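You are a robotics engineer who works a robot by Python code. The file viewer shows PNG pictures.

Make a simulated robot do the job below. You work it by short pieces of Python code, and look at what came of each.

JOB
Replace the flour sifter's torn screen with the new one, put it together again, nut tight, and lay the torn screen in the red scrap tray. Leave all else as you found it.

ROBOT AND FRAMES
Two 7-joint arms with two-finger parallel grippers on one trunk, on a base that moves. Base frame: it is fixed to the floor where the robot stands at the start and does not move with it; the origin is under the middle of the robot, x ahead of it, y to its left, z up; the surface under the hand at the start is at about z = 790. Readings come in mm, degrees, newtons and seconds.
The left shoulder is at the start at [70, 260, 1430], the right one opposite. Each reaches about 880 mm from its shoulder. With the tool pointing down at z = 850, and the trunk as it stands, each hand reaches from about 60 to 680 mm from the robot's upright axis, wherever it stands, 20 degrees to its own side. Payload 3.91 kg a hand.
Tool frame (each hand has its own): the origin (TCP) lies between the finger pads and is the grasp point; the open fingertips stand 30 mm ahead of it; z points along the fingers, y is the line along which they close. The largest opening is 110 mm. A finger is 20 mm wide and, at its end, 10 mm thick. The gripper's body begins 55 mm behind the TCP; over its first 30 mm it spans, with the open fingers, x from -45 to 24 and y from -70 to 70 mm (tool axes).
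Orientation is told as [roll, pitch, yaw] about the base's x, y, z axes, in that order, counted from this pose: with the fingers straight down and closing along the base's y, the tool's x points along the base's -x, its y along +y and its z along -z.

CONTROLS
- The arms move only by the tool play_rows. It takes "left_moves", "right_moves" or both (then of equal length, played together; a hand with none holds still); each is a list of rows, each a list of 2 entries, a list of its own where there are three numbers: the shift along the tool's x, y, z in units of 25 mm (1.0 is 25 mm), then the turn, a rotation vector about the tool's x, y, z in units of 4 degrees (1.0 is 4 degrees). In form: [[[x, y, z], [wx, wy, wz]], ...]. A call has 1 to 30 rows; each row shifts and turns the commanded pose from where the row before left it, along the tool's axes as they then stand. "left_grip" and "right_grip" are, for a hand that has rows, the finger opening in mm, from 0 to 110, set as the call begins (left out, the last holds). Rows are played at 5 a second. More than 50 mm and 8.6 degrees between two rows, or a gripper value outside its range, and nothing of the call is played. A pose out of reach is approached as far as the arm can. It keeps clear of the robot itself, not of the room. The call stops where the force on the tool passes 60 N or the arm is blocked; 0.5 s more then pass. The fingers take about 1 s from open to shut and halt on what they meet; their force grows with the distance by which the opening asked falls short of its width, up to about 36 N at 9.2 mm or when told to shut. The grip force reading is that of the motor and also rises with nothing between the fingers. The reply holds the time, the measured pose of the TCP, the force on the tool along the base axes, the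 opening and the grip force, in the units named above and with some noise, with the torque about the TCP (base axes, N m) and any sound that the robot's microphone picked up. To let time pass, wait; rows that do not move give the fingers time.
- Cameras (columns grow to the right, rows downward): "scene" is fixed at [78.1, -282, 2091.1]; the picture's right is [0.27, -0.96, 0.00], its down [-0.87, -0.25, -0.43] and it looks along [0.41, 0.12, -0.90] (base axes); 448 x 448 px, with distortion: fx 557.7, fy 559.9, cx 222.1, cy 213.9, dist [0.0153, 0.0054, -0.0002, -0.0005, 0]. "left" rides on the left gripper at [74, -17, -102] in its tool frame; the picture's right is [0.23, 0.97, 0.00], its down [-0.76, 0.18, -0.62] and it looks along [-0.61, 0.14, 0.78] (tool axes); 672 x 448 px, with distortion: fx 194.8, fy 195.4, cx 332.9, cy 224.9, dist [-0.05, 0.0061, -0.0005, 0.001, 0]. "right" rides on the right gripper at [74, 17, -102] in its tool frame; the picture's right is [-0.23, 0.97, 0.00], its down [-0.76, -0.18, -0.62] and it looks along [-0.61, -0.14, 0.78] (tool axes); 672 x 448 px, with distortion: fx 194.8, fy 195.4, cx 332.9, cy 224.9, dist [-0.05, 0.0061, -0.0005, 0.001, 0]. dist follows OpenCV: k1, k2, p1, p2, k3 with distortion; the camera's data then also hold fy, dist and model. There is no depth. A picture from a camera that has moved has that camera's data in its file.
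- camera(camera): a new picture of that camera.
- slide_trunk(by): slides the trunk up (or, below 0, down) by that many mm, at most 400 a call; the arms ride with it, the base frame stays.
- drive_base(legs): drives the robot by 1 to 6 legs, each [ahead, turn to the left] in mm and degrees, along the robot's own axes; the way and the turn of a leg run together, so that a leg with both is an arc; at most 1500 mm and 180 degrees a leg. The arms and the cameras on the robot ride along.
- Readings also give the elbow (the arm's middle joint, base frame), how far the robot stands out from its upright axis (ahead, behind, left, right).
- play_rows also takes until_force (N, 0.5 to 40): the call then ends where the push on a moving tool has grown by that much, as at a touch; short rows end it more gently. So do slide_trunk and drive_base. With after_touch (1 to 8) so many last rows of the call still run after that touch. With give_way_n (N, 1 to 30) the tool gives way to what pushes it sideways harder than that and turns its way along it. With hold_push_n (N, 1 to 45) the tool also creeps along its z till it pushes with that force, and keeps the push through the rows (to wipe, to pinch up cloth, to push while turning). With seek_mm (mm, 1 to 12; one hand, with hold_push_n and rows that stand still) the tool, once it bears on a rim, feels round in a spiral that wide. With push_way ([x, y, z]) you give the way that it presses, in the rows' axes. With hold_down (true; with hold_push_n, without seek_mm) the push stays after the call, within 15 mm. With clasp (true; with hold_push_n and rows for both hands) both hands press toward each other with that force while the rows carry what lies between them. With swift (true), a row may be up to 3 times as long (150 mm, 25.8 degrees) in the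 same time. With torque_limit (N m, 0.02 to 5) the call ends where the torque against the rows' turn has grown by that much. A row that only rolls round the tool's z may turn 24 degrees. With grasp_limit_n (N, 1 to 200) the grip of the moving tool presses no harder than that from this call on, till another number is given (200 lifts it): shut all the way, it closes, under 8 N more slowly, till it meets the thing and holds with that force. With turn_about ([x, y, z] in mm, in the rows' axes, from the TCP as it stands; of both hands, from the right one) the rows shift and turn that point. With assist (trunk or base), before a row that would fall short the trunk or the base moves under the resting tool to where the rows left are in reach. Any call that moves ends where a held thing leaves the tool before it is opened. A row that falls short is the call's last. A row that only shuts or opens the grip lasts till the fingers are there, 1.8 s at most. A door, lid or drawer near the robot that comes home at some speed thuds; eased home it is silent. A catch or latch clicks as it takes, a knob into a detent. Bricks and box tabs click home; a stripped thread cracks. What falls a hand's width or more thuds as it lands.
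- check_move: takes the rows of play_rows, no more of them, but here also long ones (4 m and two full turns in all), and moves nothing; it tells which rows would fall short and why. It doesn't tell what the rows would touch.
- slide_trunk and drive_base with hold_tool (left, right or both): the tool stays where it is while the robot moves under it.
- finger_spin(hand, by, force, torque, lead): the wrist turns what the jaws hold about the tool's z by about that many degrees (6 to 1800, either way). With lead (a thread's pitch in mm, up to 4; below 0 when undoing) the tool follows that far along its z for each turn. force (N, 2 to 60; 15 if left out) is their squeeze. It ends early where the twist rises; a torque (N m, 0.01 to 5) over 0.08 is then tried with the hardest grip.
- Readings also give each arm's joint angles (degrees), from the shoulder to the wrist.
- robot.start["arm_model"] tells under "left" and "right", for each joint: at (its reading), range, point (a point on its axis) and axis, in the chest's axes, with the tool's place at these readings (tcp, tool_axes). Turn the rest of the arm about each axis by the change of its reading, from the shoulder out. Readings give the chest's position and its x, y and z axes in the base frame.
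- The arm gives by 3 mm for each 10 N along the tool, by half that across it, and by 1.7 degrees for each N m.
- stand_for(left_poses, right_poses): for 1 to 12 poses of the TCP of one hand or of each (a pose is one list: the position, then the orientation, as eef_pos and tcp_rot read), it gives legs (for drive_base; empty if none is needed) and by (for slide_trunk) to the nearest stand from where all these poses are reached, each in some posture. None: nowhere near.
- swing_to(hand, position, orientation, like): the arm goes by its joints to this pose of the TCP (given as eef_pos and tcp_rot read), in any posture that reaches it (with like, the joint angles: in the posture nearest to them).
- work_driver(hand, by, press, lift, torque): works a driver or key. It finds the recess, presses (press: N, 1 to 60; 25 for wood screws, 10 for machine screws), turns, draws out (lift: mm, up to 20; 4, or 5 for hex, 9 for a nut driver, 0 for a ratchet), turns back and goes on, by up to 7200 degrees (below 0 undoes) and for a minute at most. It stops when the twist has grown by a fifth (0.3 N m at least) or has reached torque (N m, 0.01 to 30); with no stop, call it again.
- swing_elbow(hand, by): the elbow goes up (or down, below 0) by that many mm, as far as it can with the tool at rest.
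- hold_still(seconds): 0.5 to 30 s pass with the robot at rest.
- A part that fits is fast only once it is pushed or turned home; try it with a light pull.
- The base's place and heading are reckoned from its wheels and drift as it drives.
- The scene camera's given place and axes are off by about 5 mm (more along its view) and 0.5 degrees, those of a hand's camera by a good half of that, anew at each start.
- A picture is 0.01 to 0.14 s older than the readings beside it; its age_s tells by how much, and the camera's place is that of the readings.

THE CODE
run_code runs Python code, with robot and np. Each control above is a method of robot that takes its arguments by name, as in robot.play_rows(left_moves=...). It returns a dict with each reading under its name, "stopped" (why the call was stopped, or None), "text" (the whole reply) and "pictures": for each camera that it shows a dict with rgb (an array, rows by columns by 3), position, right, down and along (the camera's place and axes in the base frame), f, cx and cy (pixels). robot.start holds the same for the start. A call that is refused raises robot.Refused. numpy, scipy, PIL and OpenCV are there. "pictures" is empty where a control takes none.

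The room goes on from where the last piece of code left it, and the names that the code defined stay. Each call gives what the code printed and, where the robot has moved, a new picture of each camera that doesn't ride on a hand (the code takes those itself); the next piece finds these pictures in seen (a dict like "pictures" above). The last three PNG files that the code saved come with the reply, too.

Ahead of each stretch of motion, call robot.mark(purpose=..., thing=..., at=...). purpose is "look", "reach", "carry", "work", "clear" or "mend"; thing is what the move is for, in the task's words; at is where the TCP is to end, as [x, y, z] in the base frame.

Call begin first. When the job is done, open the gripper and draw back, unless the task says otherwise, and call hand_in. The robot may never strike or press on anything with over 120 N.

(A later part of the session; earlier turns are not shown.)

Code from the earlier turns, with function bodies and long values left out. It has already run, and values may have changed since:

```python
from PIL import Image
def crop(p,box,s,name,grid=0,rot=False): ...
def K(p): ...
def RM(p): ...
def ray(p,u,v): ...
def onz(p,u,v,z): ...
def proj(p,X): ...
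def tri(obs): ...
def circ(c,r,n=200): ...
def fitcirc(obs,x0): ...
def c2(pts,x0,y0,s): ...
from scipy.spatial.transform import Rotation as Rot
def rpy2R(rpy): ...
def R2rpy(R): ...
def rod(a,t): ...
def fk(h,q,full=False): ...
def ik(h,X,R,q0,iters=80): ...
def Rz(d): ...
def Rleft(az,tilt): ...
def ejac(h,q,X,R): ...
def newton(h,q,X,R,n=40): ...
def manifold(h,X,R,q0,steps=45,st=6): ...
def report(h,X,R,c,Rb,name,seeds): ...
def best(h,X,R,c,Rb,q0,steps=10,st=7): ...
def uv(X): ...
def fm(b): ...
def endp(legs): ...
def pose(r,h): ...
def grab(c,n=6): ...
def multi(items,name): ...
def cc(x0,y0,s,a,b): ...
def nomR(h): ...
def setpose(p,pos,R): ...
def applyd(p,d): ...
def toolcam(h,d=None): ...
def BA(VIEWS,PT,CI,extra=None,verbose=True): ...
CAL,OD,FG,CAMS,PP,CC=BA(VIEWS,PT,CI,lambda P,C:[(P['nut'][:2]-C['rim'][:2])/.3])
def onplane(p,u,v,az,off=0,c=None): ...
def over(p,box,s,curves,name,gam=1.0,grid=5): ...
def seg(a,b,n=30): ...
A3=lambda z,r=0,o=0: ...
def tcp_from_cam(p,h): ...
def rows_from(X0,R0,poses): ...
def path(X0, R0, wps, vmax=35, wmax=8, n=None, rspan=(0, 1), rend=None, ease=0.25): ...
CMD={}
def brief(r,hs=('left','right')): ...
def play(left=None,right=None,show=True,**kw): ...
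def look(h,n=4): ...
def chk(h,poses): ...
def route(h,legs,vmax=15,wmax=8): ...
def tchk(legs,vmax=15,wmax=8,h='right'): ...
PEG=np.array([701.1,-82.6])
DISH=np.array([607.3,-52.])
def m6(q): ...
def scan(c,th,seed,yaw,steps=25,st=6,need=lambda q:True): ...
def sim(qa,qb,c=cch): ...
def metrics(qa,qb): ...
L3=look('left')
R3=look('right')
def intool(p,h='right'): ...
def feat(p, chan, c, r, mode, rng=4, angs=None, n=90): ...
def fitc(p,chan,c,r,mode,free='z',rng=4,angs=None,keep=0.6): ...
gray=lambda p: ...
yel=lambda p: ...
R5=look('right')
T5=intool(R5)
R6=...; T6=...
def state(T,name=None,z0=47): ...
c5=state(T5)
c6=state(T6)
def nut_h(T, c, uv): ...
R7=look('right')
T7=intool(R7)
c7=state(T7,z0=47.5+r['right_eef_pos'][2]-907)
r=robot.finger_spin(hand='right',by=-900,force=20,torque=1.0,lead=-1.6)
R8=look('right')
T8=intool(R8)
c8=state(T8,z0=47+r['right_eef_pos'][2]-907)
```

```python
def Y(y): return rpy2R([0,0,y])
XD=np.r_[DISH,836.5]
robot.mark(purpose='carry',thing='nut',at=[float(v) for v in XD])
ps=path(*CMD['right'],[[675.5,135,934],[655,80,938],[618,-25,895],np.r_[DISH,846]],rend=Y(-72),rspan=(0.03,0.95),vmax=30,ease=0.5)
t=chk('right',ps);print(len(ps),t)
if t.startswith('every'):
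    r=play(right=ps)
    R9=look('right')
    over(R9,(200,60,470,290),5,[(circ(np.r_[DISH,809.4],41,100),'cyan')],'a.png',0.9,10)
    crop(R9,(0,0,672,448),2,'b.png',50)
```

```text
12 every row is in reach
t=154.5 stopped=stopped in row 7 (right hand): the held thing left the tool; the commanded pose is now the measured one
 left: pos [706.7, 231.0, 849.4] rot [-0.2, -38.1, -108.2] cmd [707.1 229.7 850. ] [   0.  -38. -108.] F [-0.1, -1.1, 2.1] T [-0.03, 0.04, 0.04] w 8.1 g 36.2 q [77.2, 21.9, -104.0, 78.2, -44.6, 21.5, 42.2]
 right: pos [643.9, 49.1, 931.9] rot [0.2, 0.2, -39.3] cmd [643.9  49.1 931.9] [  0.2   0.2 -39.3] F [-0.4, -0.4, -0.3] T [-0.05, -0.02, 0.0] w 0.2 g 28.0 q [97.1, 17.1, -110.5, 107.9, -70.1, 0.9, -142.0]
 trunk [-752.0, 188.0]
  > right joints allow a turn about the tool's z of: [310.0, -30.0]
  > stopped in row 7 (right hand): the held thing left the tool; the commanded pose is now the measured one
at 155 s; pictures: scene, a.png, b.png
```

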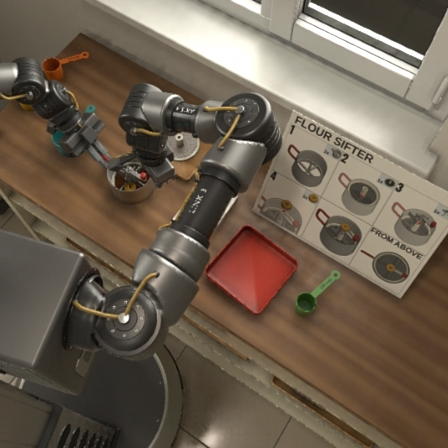

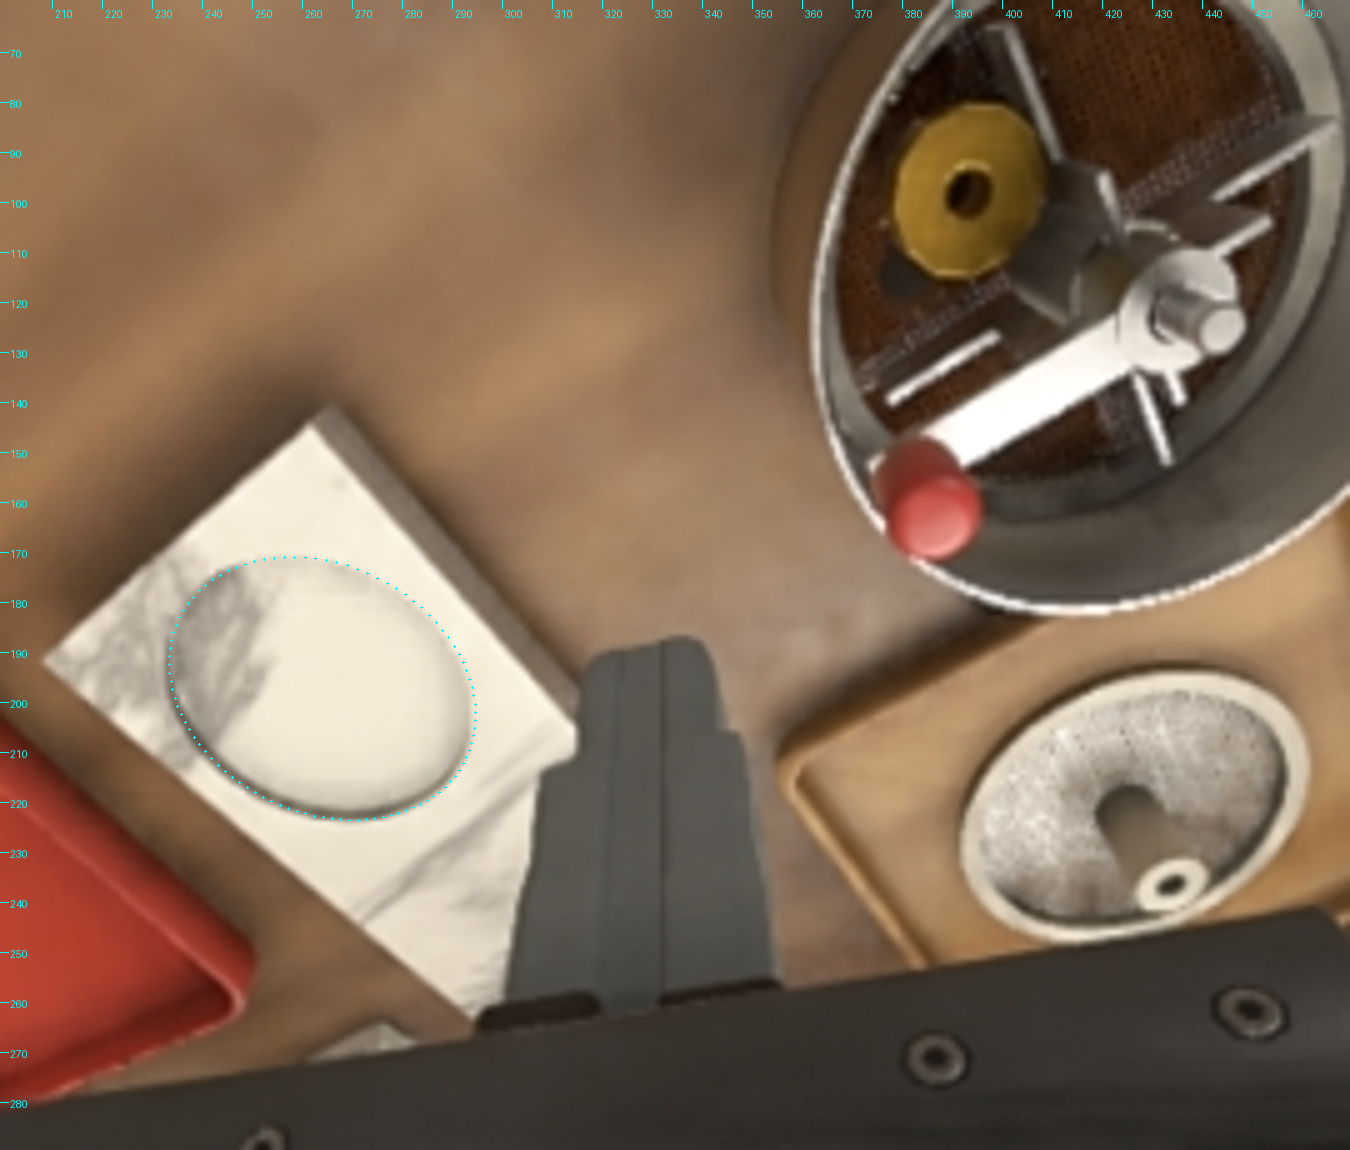

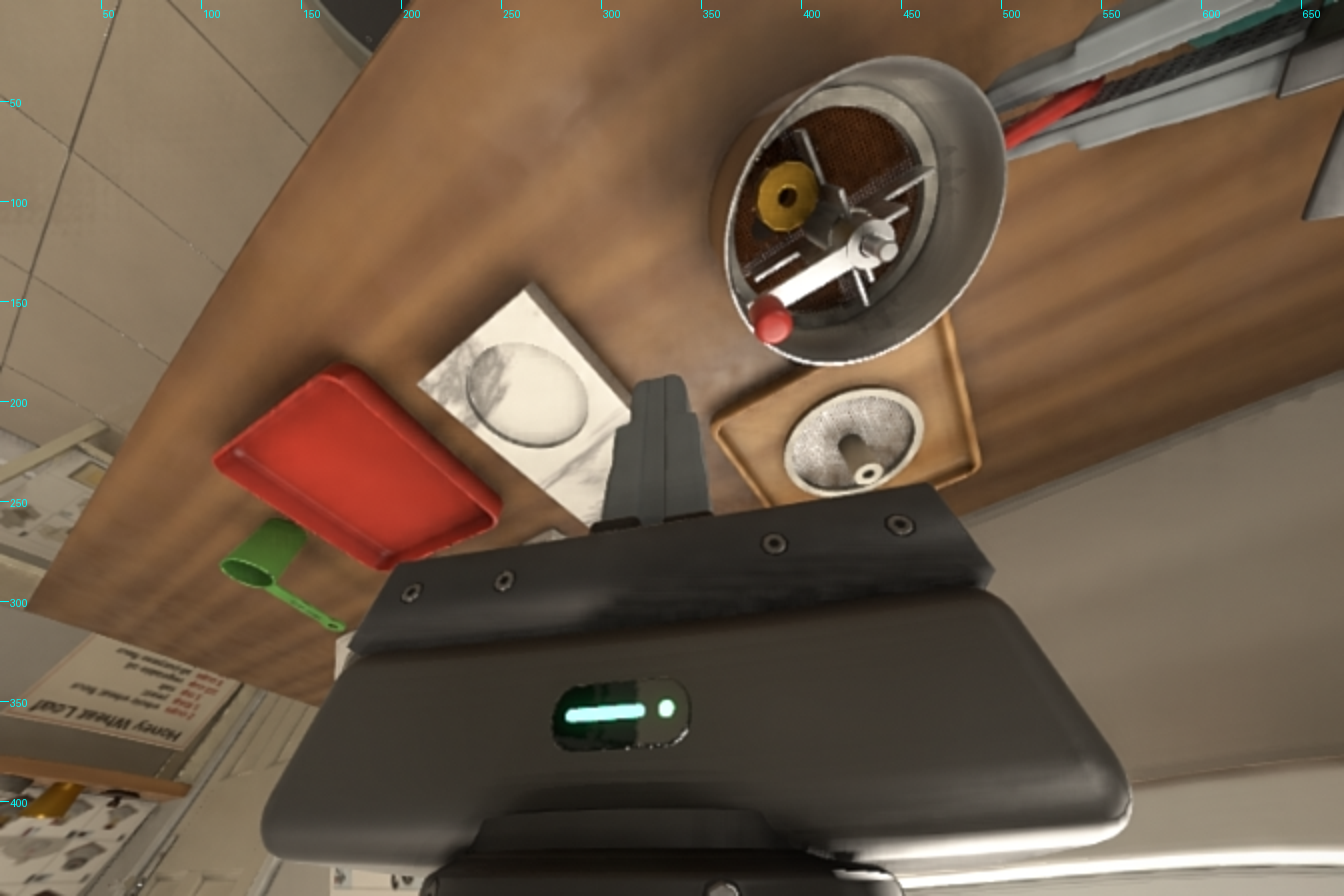

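```python
R9=look('right',8)
c9,_,e,n=fitc(R9,gray(R9),[677.5,139.5,860.3],55.9,'ridge',keep=0.5,rng=5);print(c9,e)
over(R9,(355,40,485,190),9,[(circ(c9,55.9,120),'lime')],'a.png',0.7,5)
print([ (p[0].round(1)) for p in ps[:6]])
crop(grab('scene'),(95,140,175,215),14,'b.png',5)
L9=look('left');crop(L9,(240,130,420,290),6,'c.png',10)
```

```text
[678.3  138.71 860.98] 0.08752131181269363
[array([675.7, 135.5, 933.5]), array([672.2, 126.1, 935.9]), array([664.4, 105.3, 937.5]), array([655.1,  80.2, 938. ]), array([646.5,  56.2, 935.3]), array([637.6,  30.4, 927.6])]
at 155 s; pictures: a.png, b.png, c.png
```

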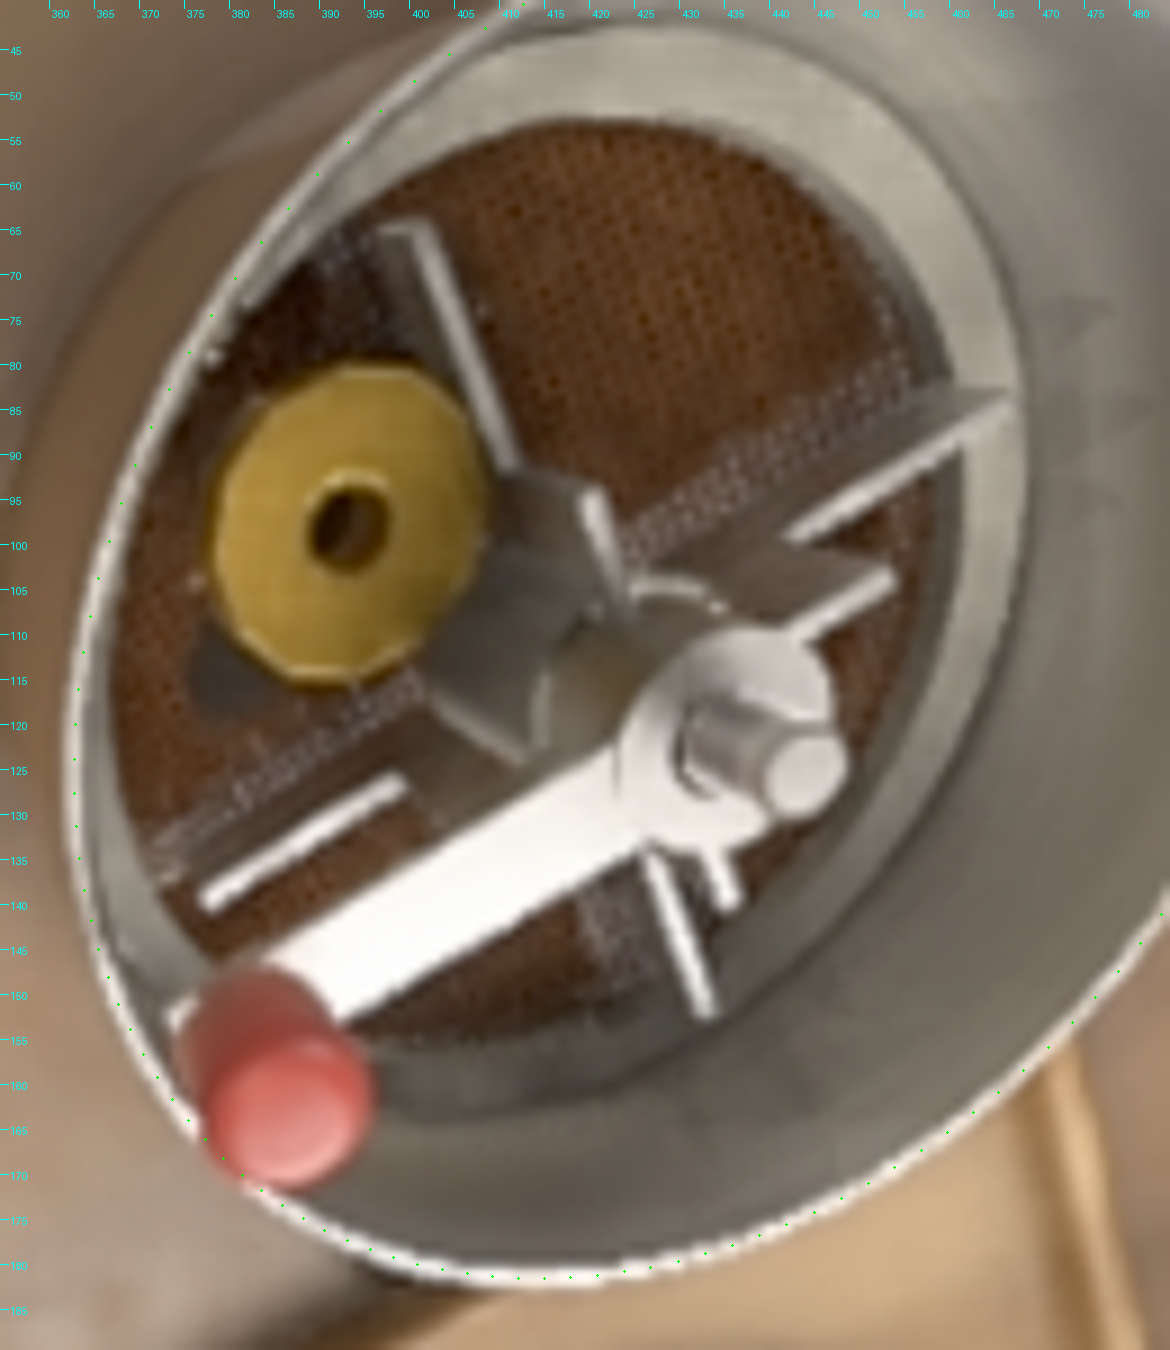

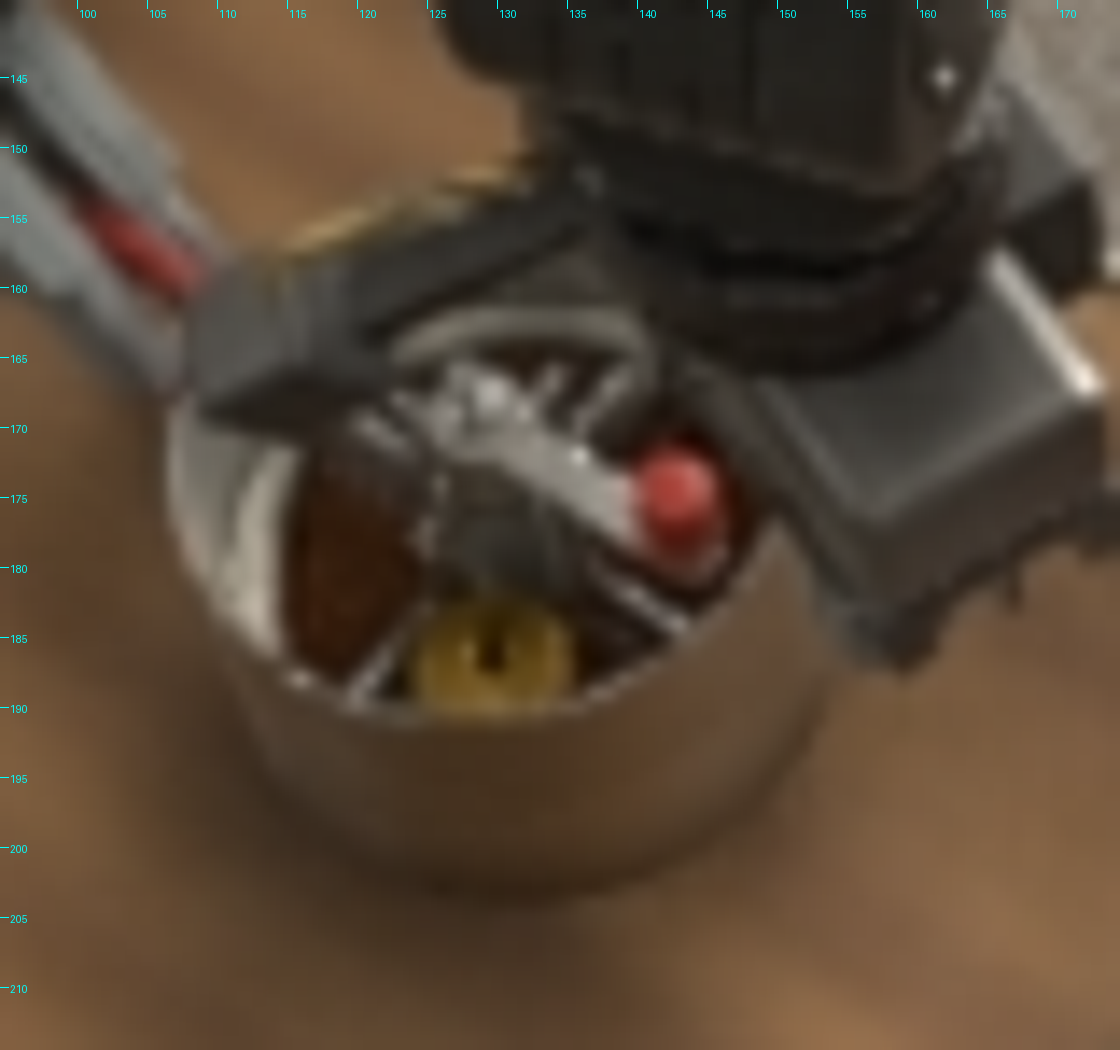

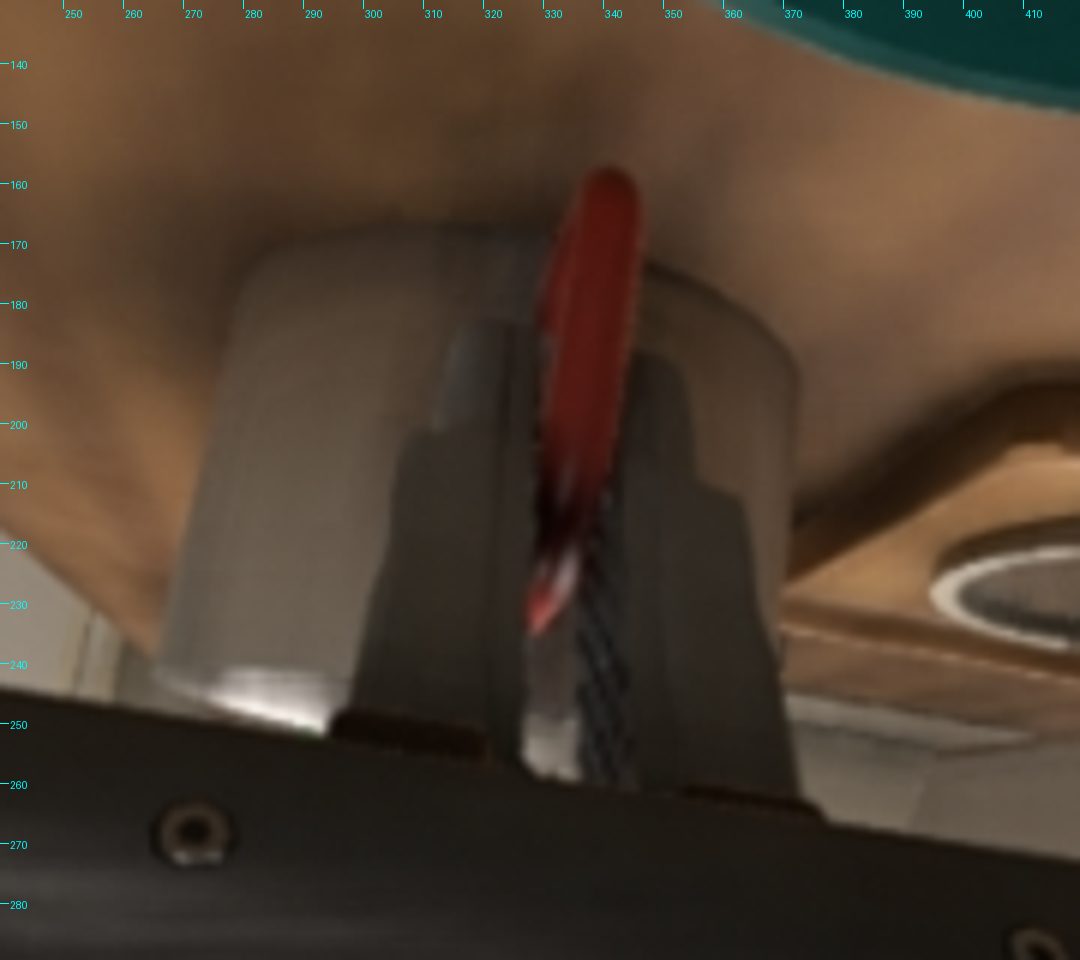

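```python
def onaxis(p,uv,ax):
    d=ray(p,*uv);o=p['position'];t=((ax[:2]-o[:2])@d[:2])/(d[:2]@d[:2]);return o+t*d
f9=lambda a,b:cc(355,40,9,a,b)
print('spindle top',onaxis(R9,f9(805,776),c9),'hub top',onaxis(R9,f9(728,741),c9))
zt=onaxis(R9,f9(805,776),c9)[2];zh=onaxis(R9,f9(728,741),c9)[2]
print(fitc(R9,gray(R9),np.r_[c9[:2],zh],9,'out_dark',free='r',rng=3,keep=0.5))
AX=c9[:2].copy()
kn=onz(R9,*f9(290,1115),890.5);print('knob',kn,np.degrees(np.arctan2(*(kn[:2]-AX)[::-1])),np.hypot(*(kn[:2]-AX)))
azk=np.degrees(np.arctan2(*(kn[:2]-AX)[::-1]))
for nm,az,pts in (('bladeA',azk+180,[(1012,403),(795,535),(893,577),(795,628),(950,385),(640,560)]),('bladeB',azk,[(205,902),(402,783)]),('bladeC',azk-90,[(420,230),(512,465),(592,492),(622,600),(380,230)])):
    print(nm,[onplane(R9,*f9(a,b),az).round(1).tolist() for a,b in pts])
Sx=applyd(grab('scene'),CAL['scene']);Sx=setpose(Sx,CAMS['S']['position'],RM(CAMS['S']))
print('nut',tri([(R9,)+f9(352,523),(Sx,)+cc(95,140,14,492,655)]))
for z in (814,818,822):
    print(z,fitc(R9,yel(R9),onz(R9,*f9(352,523),z),14,'out_dark',free='r',rng=4,keep=0.8))
print('screen rim',fitc(R9,gray(R9),np.r_[AX,812],53,'out_dark',free='r',rng=3,angs=np.arange(60,200,5),keep=0.7))
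cv=[(circ(np.r_[AX,zt],4,20),'red'),(circ(np.r_[AX,zh],9,40),'cyan'),(circ(np.r_[AX,zh-20],9,40),'blue'),(circ(np.r_[AX,843],10.5,40),'lime'),(circ(np.r_[AX,808],10.5,40),'lime'),(circ(np.r_[AX,812],53,100),'yellow'),(circ(np.r_[AX,812],47.7,100),'yellow')]
over(R9,(355,40,485,190),9,cv,'a.png',0.7,5)
```

```text
spindle top [678.25 138.86 885.08] hub top [678.29 138.73 870.6 ]
(array([678.22, 138.41, 870.6 ]), np.float64(9.13113874447132), 0.08475170894038087, 45)
knob [663.76  94.02 890.5 ] -108.02938738039512 46.9923282868584
bladeA [[43.5, 835.7], [22.6, 834.6], [20.7, 858.1], [12.7, 856.1], [45.3, 821.0], [14.6, 814.3]]
bladeB [[42.9, 832.3], [19.8, 834.3]]
bladeC [[43.7, 836.3], [21.9, 837.3], [21.0, 857.6], [10.8, 855.5], [44.1, 823.4]]
nut (array([653.58, 132.98, 824.1 ]), [array([0.1, 1.6]), array([-0.4,  0.3])])
814 (array([655.6 , 134.31, 814.  ]), np.float64(14.96488313199372), 0.1543499403961066, 72)
818 (array([654.53, 133.91, 818.  ]), np.float64(14.692991085933919), 0.15126199984662847, 72)
822 (array([653.45, 133.51, 822.  ]), np.float64(14.424802134256334), 0.14853769560374275, 72)
screen rim (array([680.12, 142.94, 812.  ]), np.float64(51.197903729789616), 0.1672635715774149, 19)
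at 155 s; pictures: a.png
```

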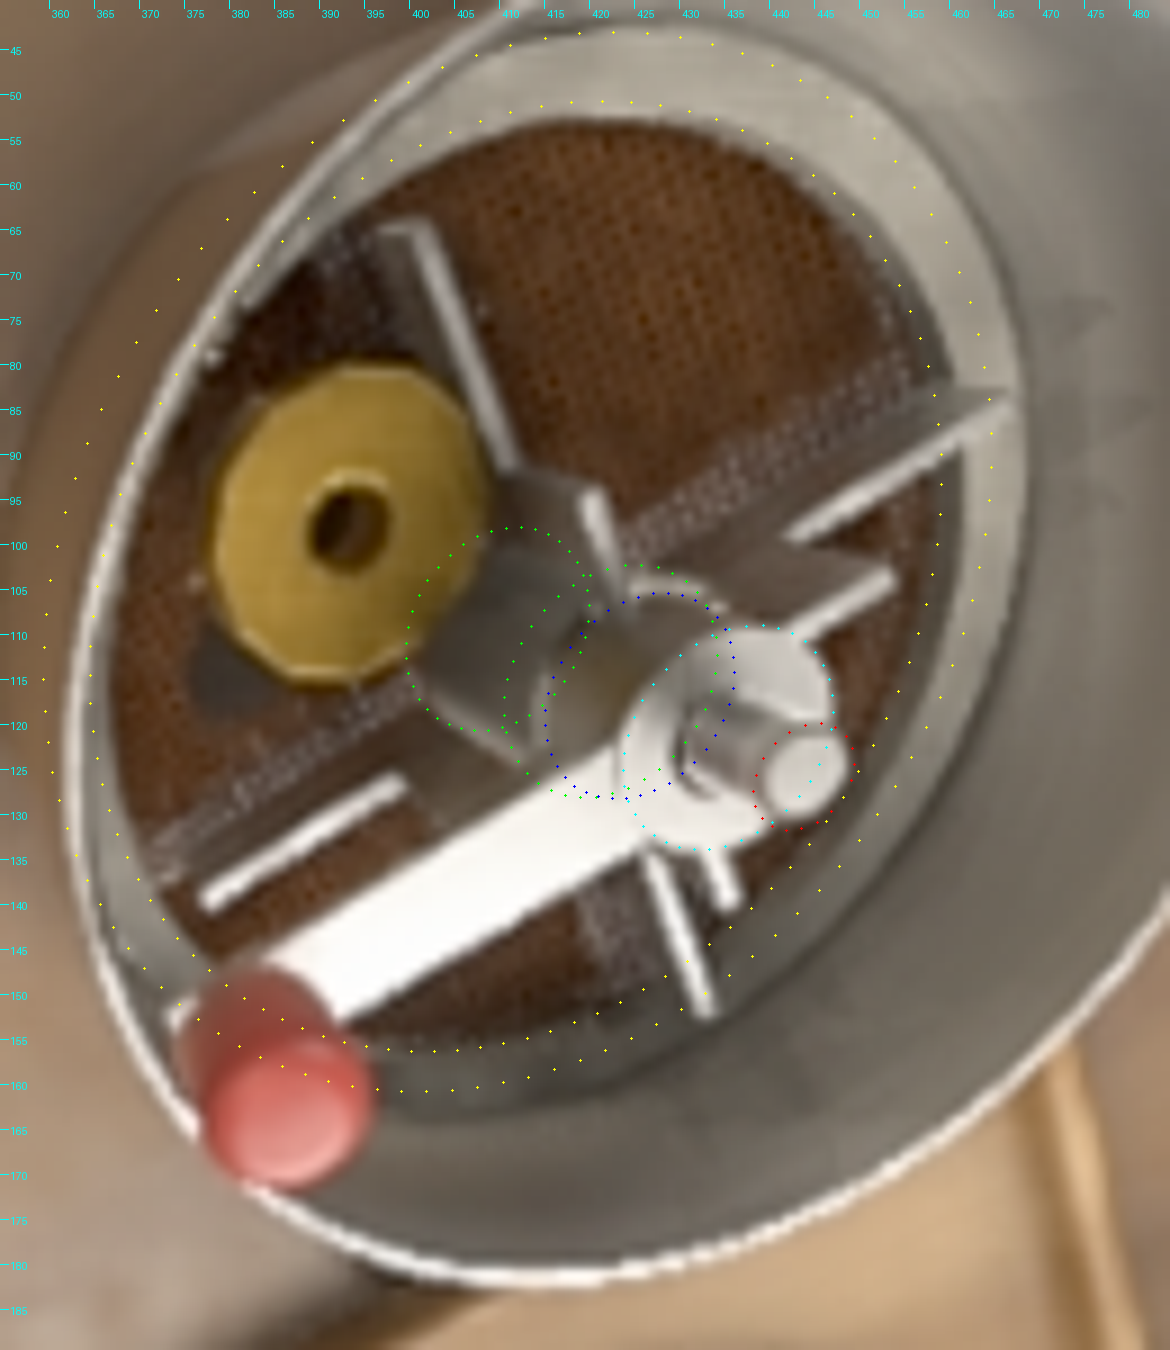

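```python
AX0=np.array([678.55,138.0])
def sideview(p,box,s,name):
    cv=[(circ(np.r_[AX0,z],14,24),c) for z,c in ((885.4,'cyan'),(875.4,'blue'))]+[(circ(np.r_[AX0,870],9,20),'lime')]
    a=over(p,box,s,[],'/tmp/t.jpg',0.7);b=over(p,box,s,cv,'/tmp/t.jpg',0.7)
    o=Image.new('RGB',(a.width*2,a.height));o.paste(a,(0,0));o.paste(b,(a.width,0));o.save(name)
sideview(L3,(298,200,340,250),16,'a.png')
sideview(R3,(320,200,362,250),16,'b.png')
```

```text
at 155 s; pictures: a.png, b.png
```

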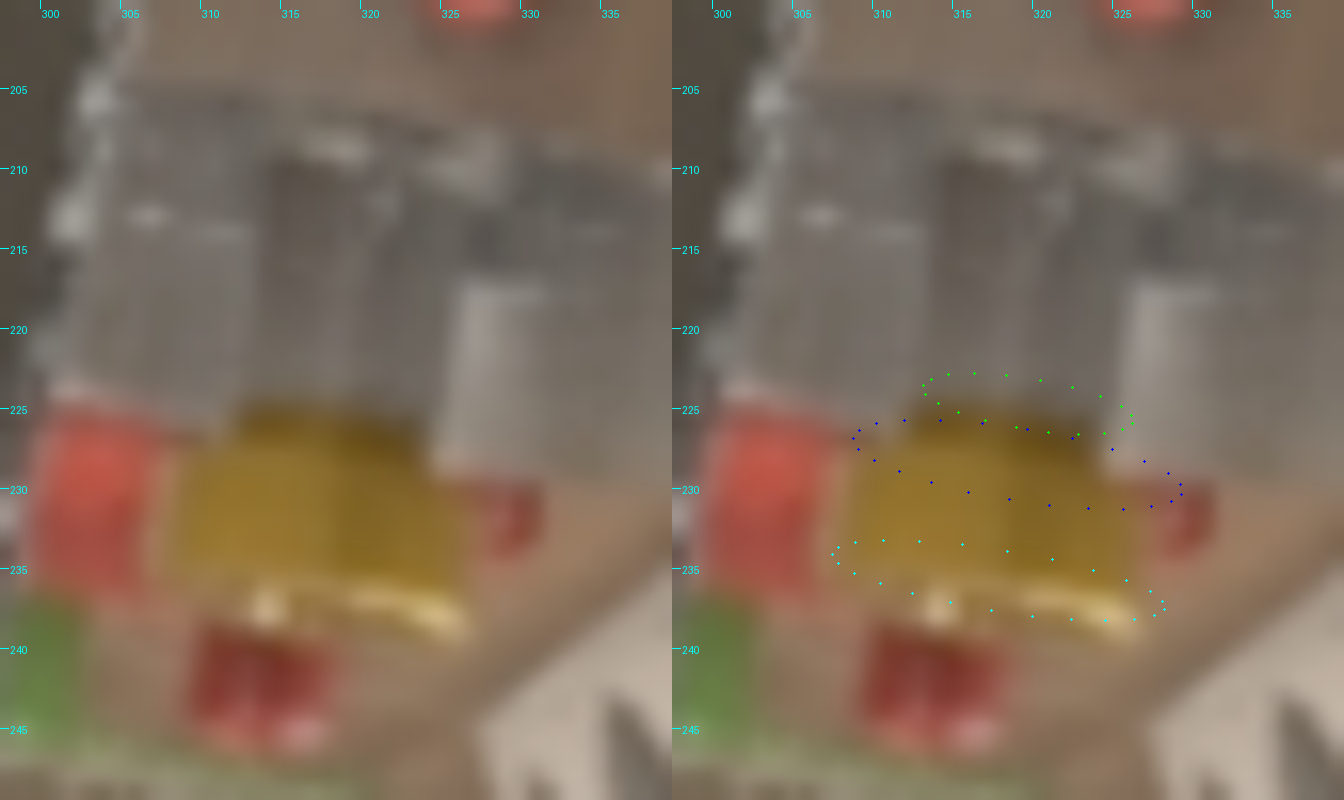

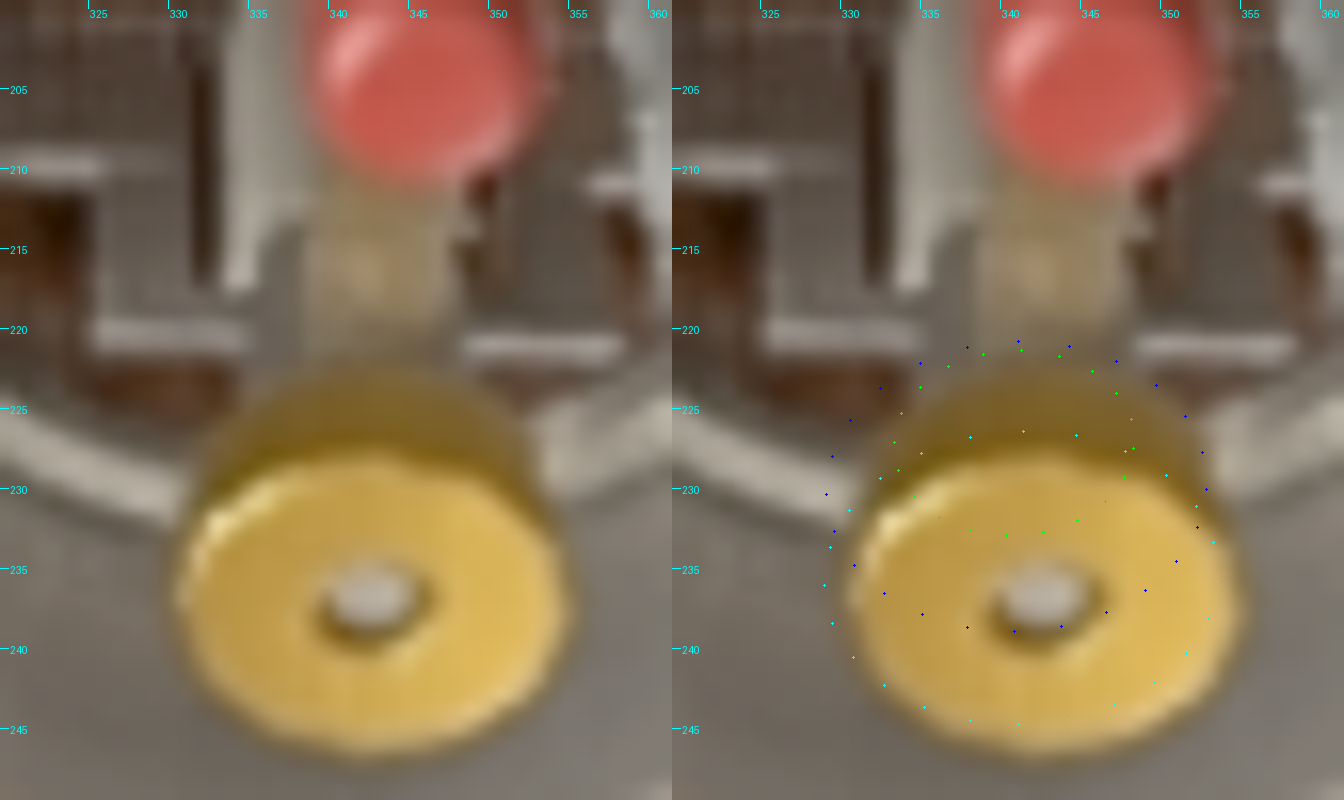

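```python
CAL['right']=CAL['right']+np.r_[nomR('right')@np.array([0.9,0.1,0]),0,0,0]
def rel(z0=None,n=4):
    # sifter's rim centre in the right tool's frame
    p=look('right',n);T=intool(p);X,R=CMD['right'];g=R.T@(np.r_[AX,860.3]-X)
    c,_,e,k=fitc(T,gray(T),g,55.9,'ridge',keep=0.5,rng=5)
    w=X+R@c;print('rim in tool',c,'res',round(e,2),'-> in cmd frame',w)
    return p,T,c,w
AX=np.array([677.6,139.3])
XA=np.r_[AX,889.5]
robot.mark(purpose='reach',thing='agitator',at=[float(v) for v in XA])
ps=path(*CMD['right'],[[664,100,932],np.r_[AX,916]],rend=Y(-108),vmax=25,ease=0.5)
t=chk('right',ps);print(len(ps),t)
if t.startswith('every'):
    r=play(right=ps,right_grip=32)
    R10,T10,c10,w10=rel()
    over(T10,(250,100,420,270),7,[(circ(c10,55.9,100),'lime'),(circ(c10-[0,0,9.7],9,40),'cyan'),(circ(c10-[0,0,24.5],3.5,20),'red')],'a.png',0.8,10)
```

```text
12 every row is in reach
t=157.4 stopped=None
 left: pos [705.5, 229.7, 848.5] rot [-0.1, -37.8, -108.2] cmd [707.1 229.7 850. ] [   0.  -38. -108.] F [0.6, -0.3, 0.8] T [0.17, -0.02, 0.0] w 8.1 g 35.4 q [77.6, 22.0, -104.0, 78.6, -44.9, 21.4, 42.4]
 right: pos [676.7, 138.5, 916.9] rot [-0.4, 0.2, -107.7] cmd [677.6 139.3 916. ] [   0.    0. -108.] F [0.0, -0.2, -0.9] T [0.0, -0.01, -0.02] w 32.1 g 0.0 q [94.7, 2.8, -109.8, 89.4, -70.1, 5.1, -76.7]
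 trunk [-752.0, 188.0]
  > right joints allow a turn about the tool's z of: [250.0, -110.0]
rim in tool [ 1.16 -0.41 57.55] res 0.07 -> in cmd frame [677.57 140.53 858.45]
at 157 s; pictures: scene, a.png
```

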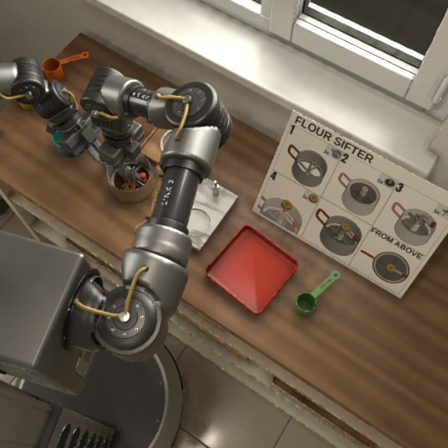

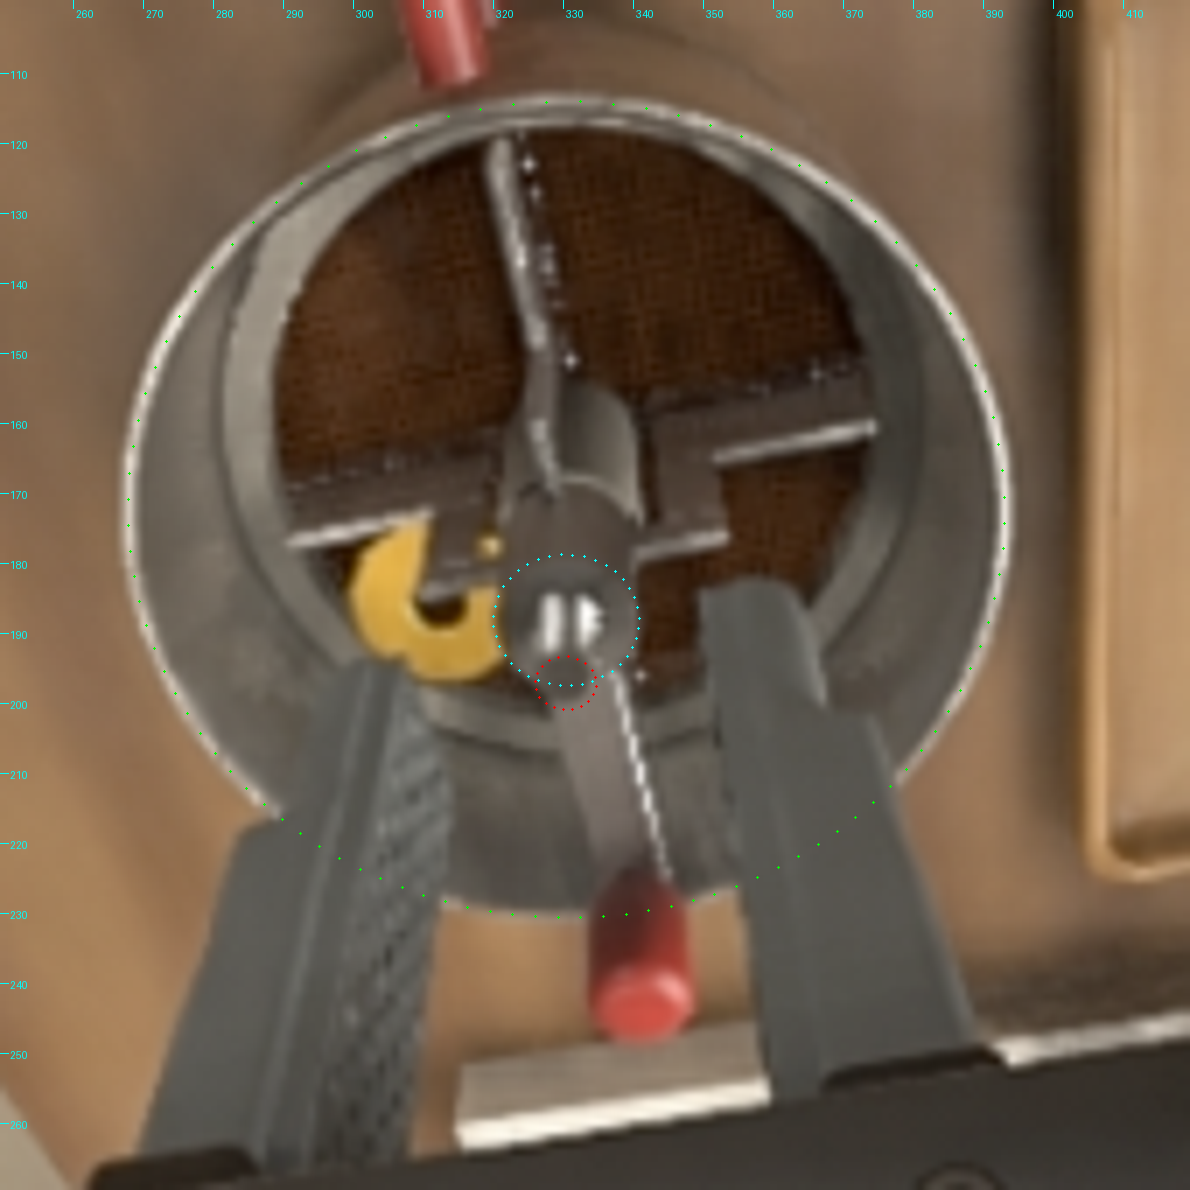

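```python
def anchor(w,p=None,r=None):
    X,R=CMD['right'];X=X+np.r_[AX,860.3]-w
    if p is not None:
        Rc=tcp_from_cam(p['raw'],'right')[1];Rr=pose(r,'right')[1]
        dv=(Rot.from_matrix(Rc@R.T).as_rotvec()+Rot.from_matrix(Rr@R.T).as_rotvec())/2;print('rot resid',np.degrees(dv))
        R=Rot.from_rotvec(0.7*dv).as_matrix()@R
    CMD['right']=(X,R)
anchor(w10,R10,r)
XA=np.r_[AX,889.0]
r=play(right=path(*CMD['right'],[XA+[0,0,12],XA],rend=Y(-108),n=4,ease=0.5),right_grip=26,until_force=4)
R11,T11,c11,w11=rel()
over(T11,(250,100,420,270),7,[(circ(c11,55.9,100),'lime'),(circ(c11-[0,0,9.7],9,40),'cyan'),(circ(c11-[0,0,24.5],3.5,20),'red')],'a.png',0.8,10)
```

```text
rot resid [0.3  0.25 0.28]
t=159.1 stopped=None
 left: pos [705.5, 229.7, 848.5] rot [-0.1, -37.7, -108.2] cmd [707.1 229.7 850. ] [   0.  -38. -108.] F [0.0, -0.2, 1.7] T [0.15, 0.04, -0.01] w 8.1 g 35.7 q [77.6, 22.0, -104.0, 78.6, -45.0, 21.4, 42.5]
 right: pos [677.2, 137.4, 888.2] rot [0.0, 0.1, -108.0] cmd [677.6 139.3 889. ] [   0.    0. -108.] F [-0.3, -0.3, 0.3] T [0.01, 0.02, -0.01] w 26.0 g 0.1 q [91.6, 2.1, -111.5, 87.4, -68.5, 2.6, -77.3]
 trunk [-752.0, 188.0]
  > right joints allow a turn about the tool's z of: [250.0, -110.0]
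rim in tool [ 1.11 -0.01 28.  ] res 0.0 -> in cmd frame [677.94 140.36 861.  ]
at 159 s; pictures: scene, a.png
```

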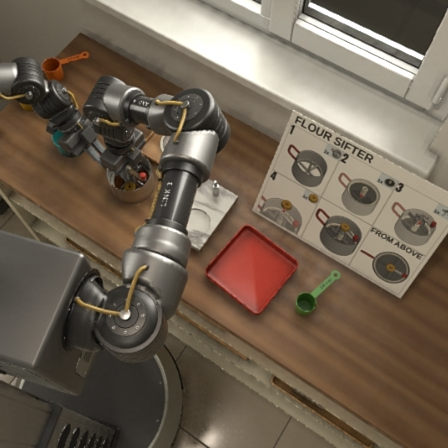

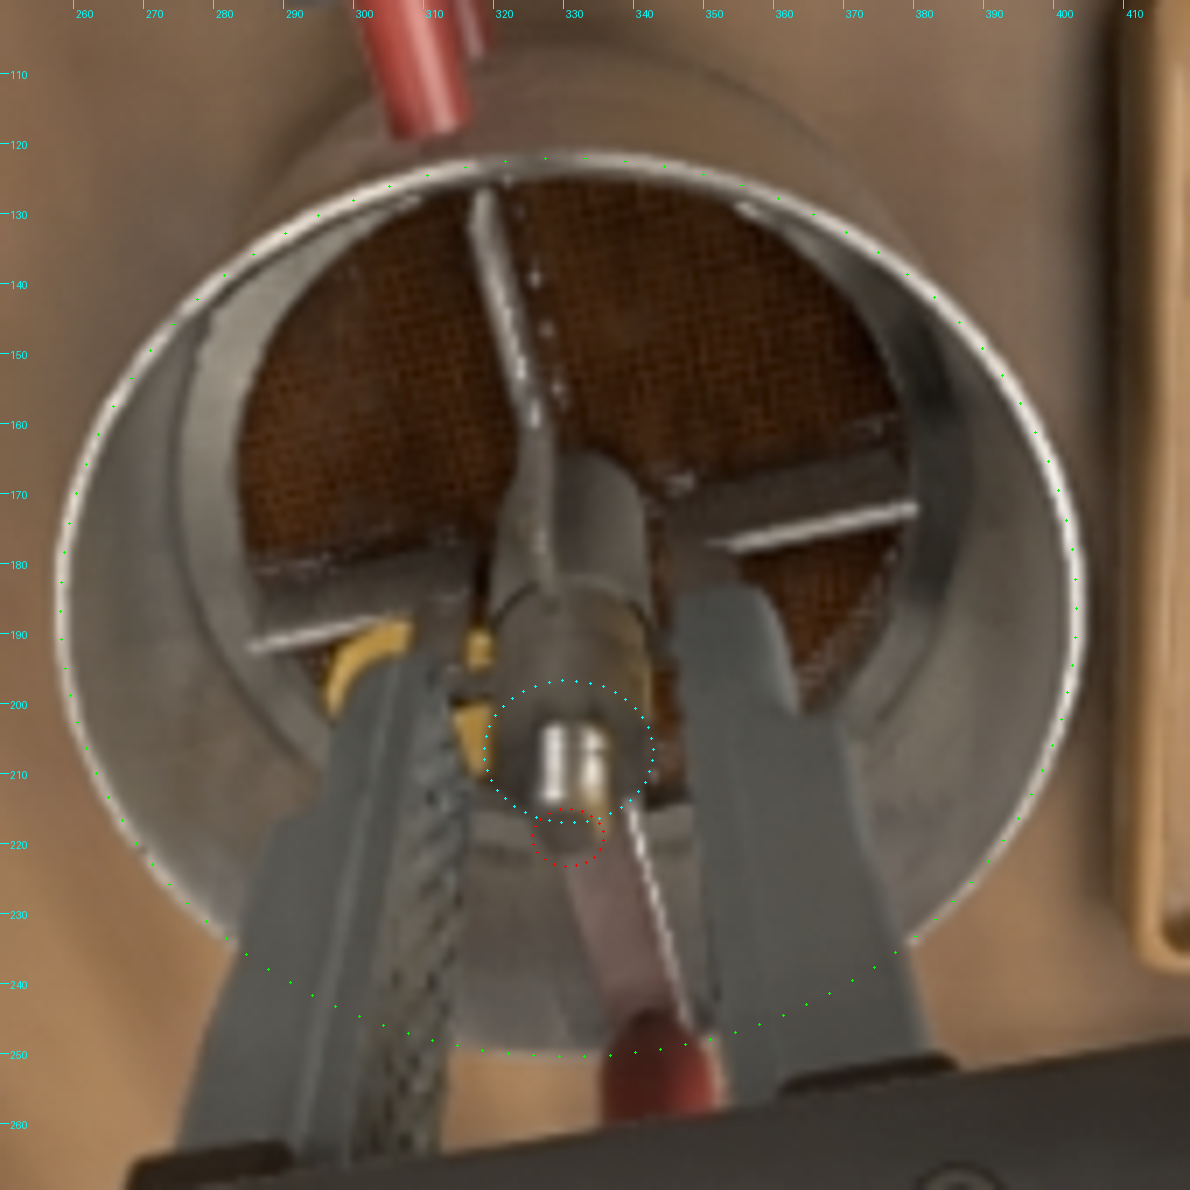

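```python
r=play(right=[CMD['right']],right_grip=0)
R12,T12,c12,w12=rel()
if 15<r['right_grip_width']<20 and np.linalg.norm(r['right_ft_force'])<8:
    robot.mark(purpose='carry',thing='agitator',at=[float(PEG[0]),float(PEG[1]),894])
    X0=CMD['right'][0]
    r=play(right=path(*CMD['right'],[X0+[0,0,80]],n=10,ease=0.3),until_force=10)
    R13,T13,c13,w13=rel()
    a=over(T12,(270,130,400,280),5,[],'/tmp/t.jpg',0.8,10);b=over(T13,(270,130,400,280),5,[],'/tmp/t.jpg',0.8,10)
    o=Image.new('RGB',(a.width*2,a.height));o.paste(a,(0,0));o.paste(b,(a.width,0));o.save('a.png')
    crop(R13,(0,0,672,448),2,'b.png',50)
```

```text
t=159.9 stopped=None
 left: pos [705.5, 229.7, 848.5] rot [-0.1, -37.8, -108.2] cmd [707.1 229.7 850. ] [   0.  -38. -108.] F [0.0, -0.7, 0.9] T [0.14, -0.03, -0.04] w 8.1 g 35.9 q [77.6, 22.0, -103.9, 78.6, -44.9, 21.4, 42.5]
 right: pos [677.9, 137.9, 887.3] rot [-0.1, 0.2, -108.0] cmd [677.6 139.3 889. ] [   0.    0. -108.] F [-0.3, 0.2, -0.3] T [0.0, 0.0, -0.03] w 17.0 g 35.7 q [91.7, 2.1, -111.5, 87.3, -68.5, 2.7, -77.5]
 trunk [-752.0, 188.0]
  > right joints allow a turn about the tool's z of: [250.0, -110.0]
rim in tool [ 1.13 -0.5  28.02] res 0.01 -> in cmd frame [677.48 140.53 860.98]
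t=163.6 stopped=None
 left: pos [705.6, 229.8, 848.5] rot [-0.1, -37.8, -108.2] cmd [707.1 229.7 850. ] [   0.  -38. -108.] F [0.7, -0.6, 0.6] T [-0.06, -0.01, -0.01] w 8.1 g 36.0 q [77.5, 21.9, -104.0, 78.4, -44.8, 21.4, 42.3]
 right: pos [677.6, 138.9, 969.6] rot [-0.1, 0.2, -108.0] cmd [677.6 139.3 969. ] [   0.    0. -108.] F [0.0, 0.5, -0.6] T [-0.01, 0.02, 0.0] w 17.0 g 36.1 q [101.8, 2.8, -110.3, 92.5, -69.7, 11.0, -73.3]
 trunk [-752.0, 188.0]
  > right joints allow a turn about the tool's z of: [250.0, -110.0]
rim in tool [  0.25  -0.67 109.03] res 0.09 -> in cmd frame [677.04 139.75 859.97]
at 164 s; pictures: scene, a.png, b.png
```

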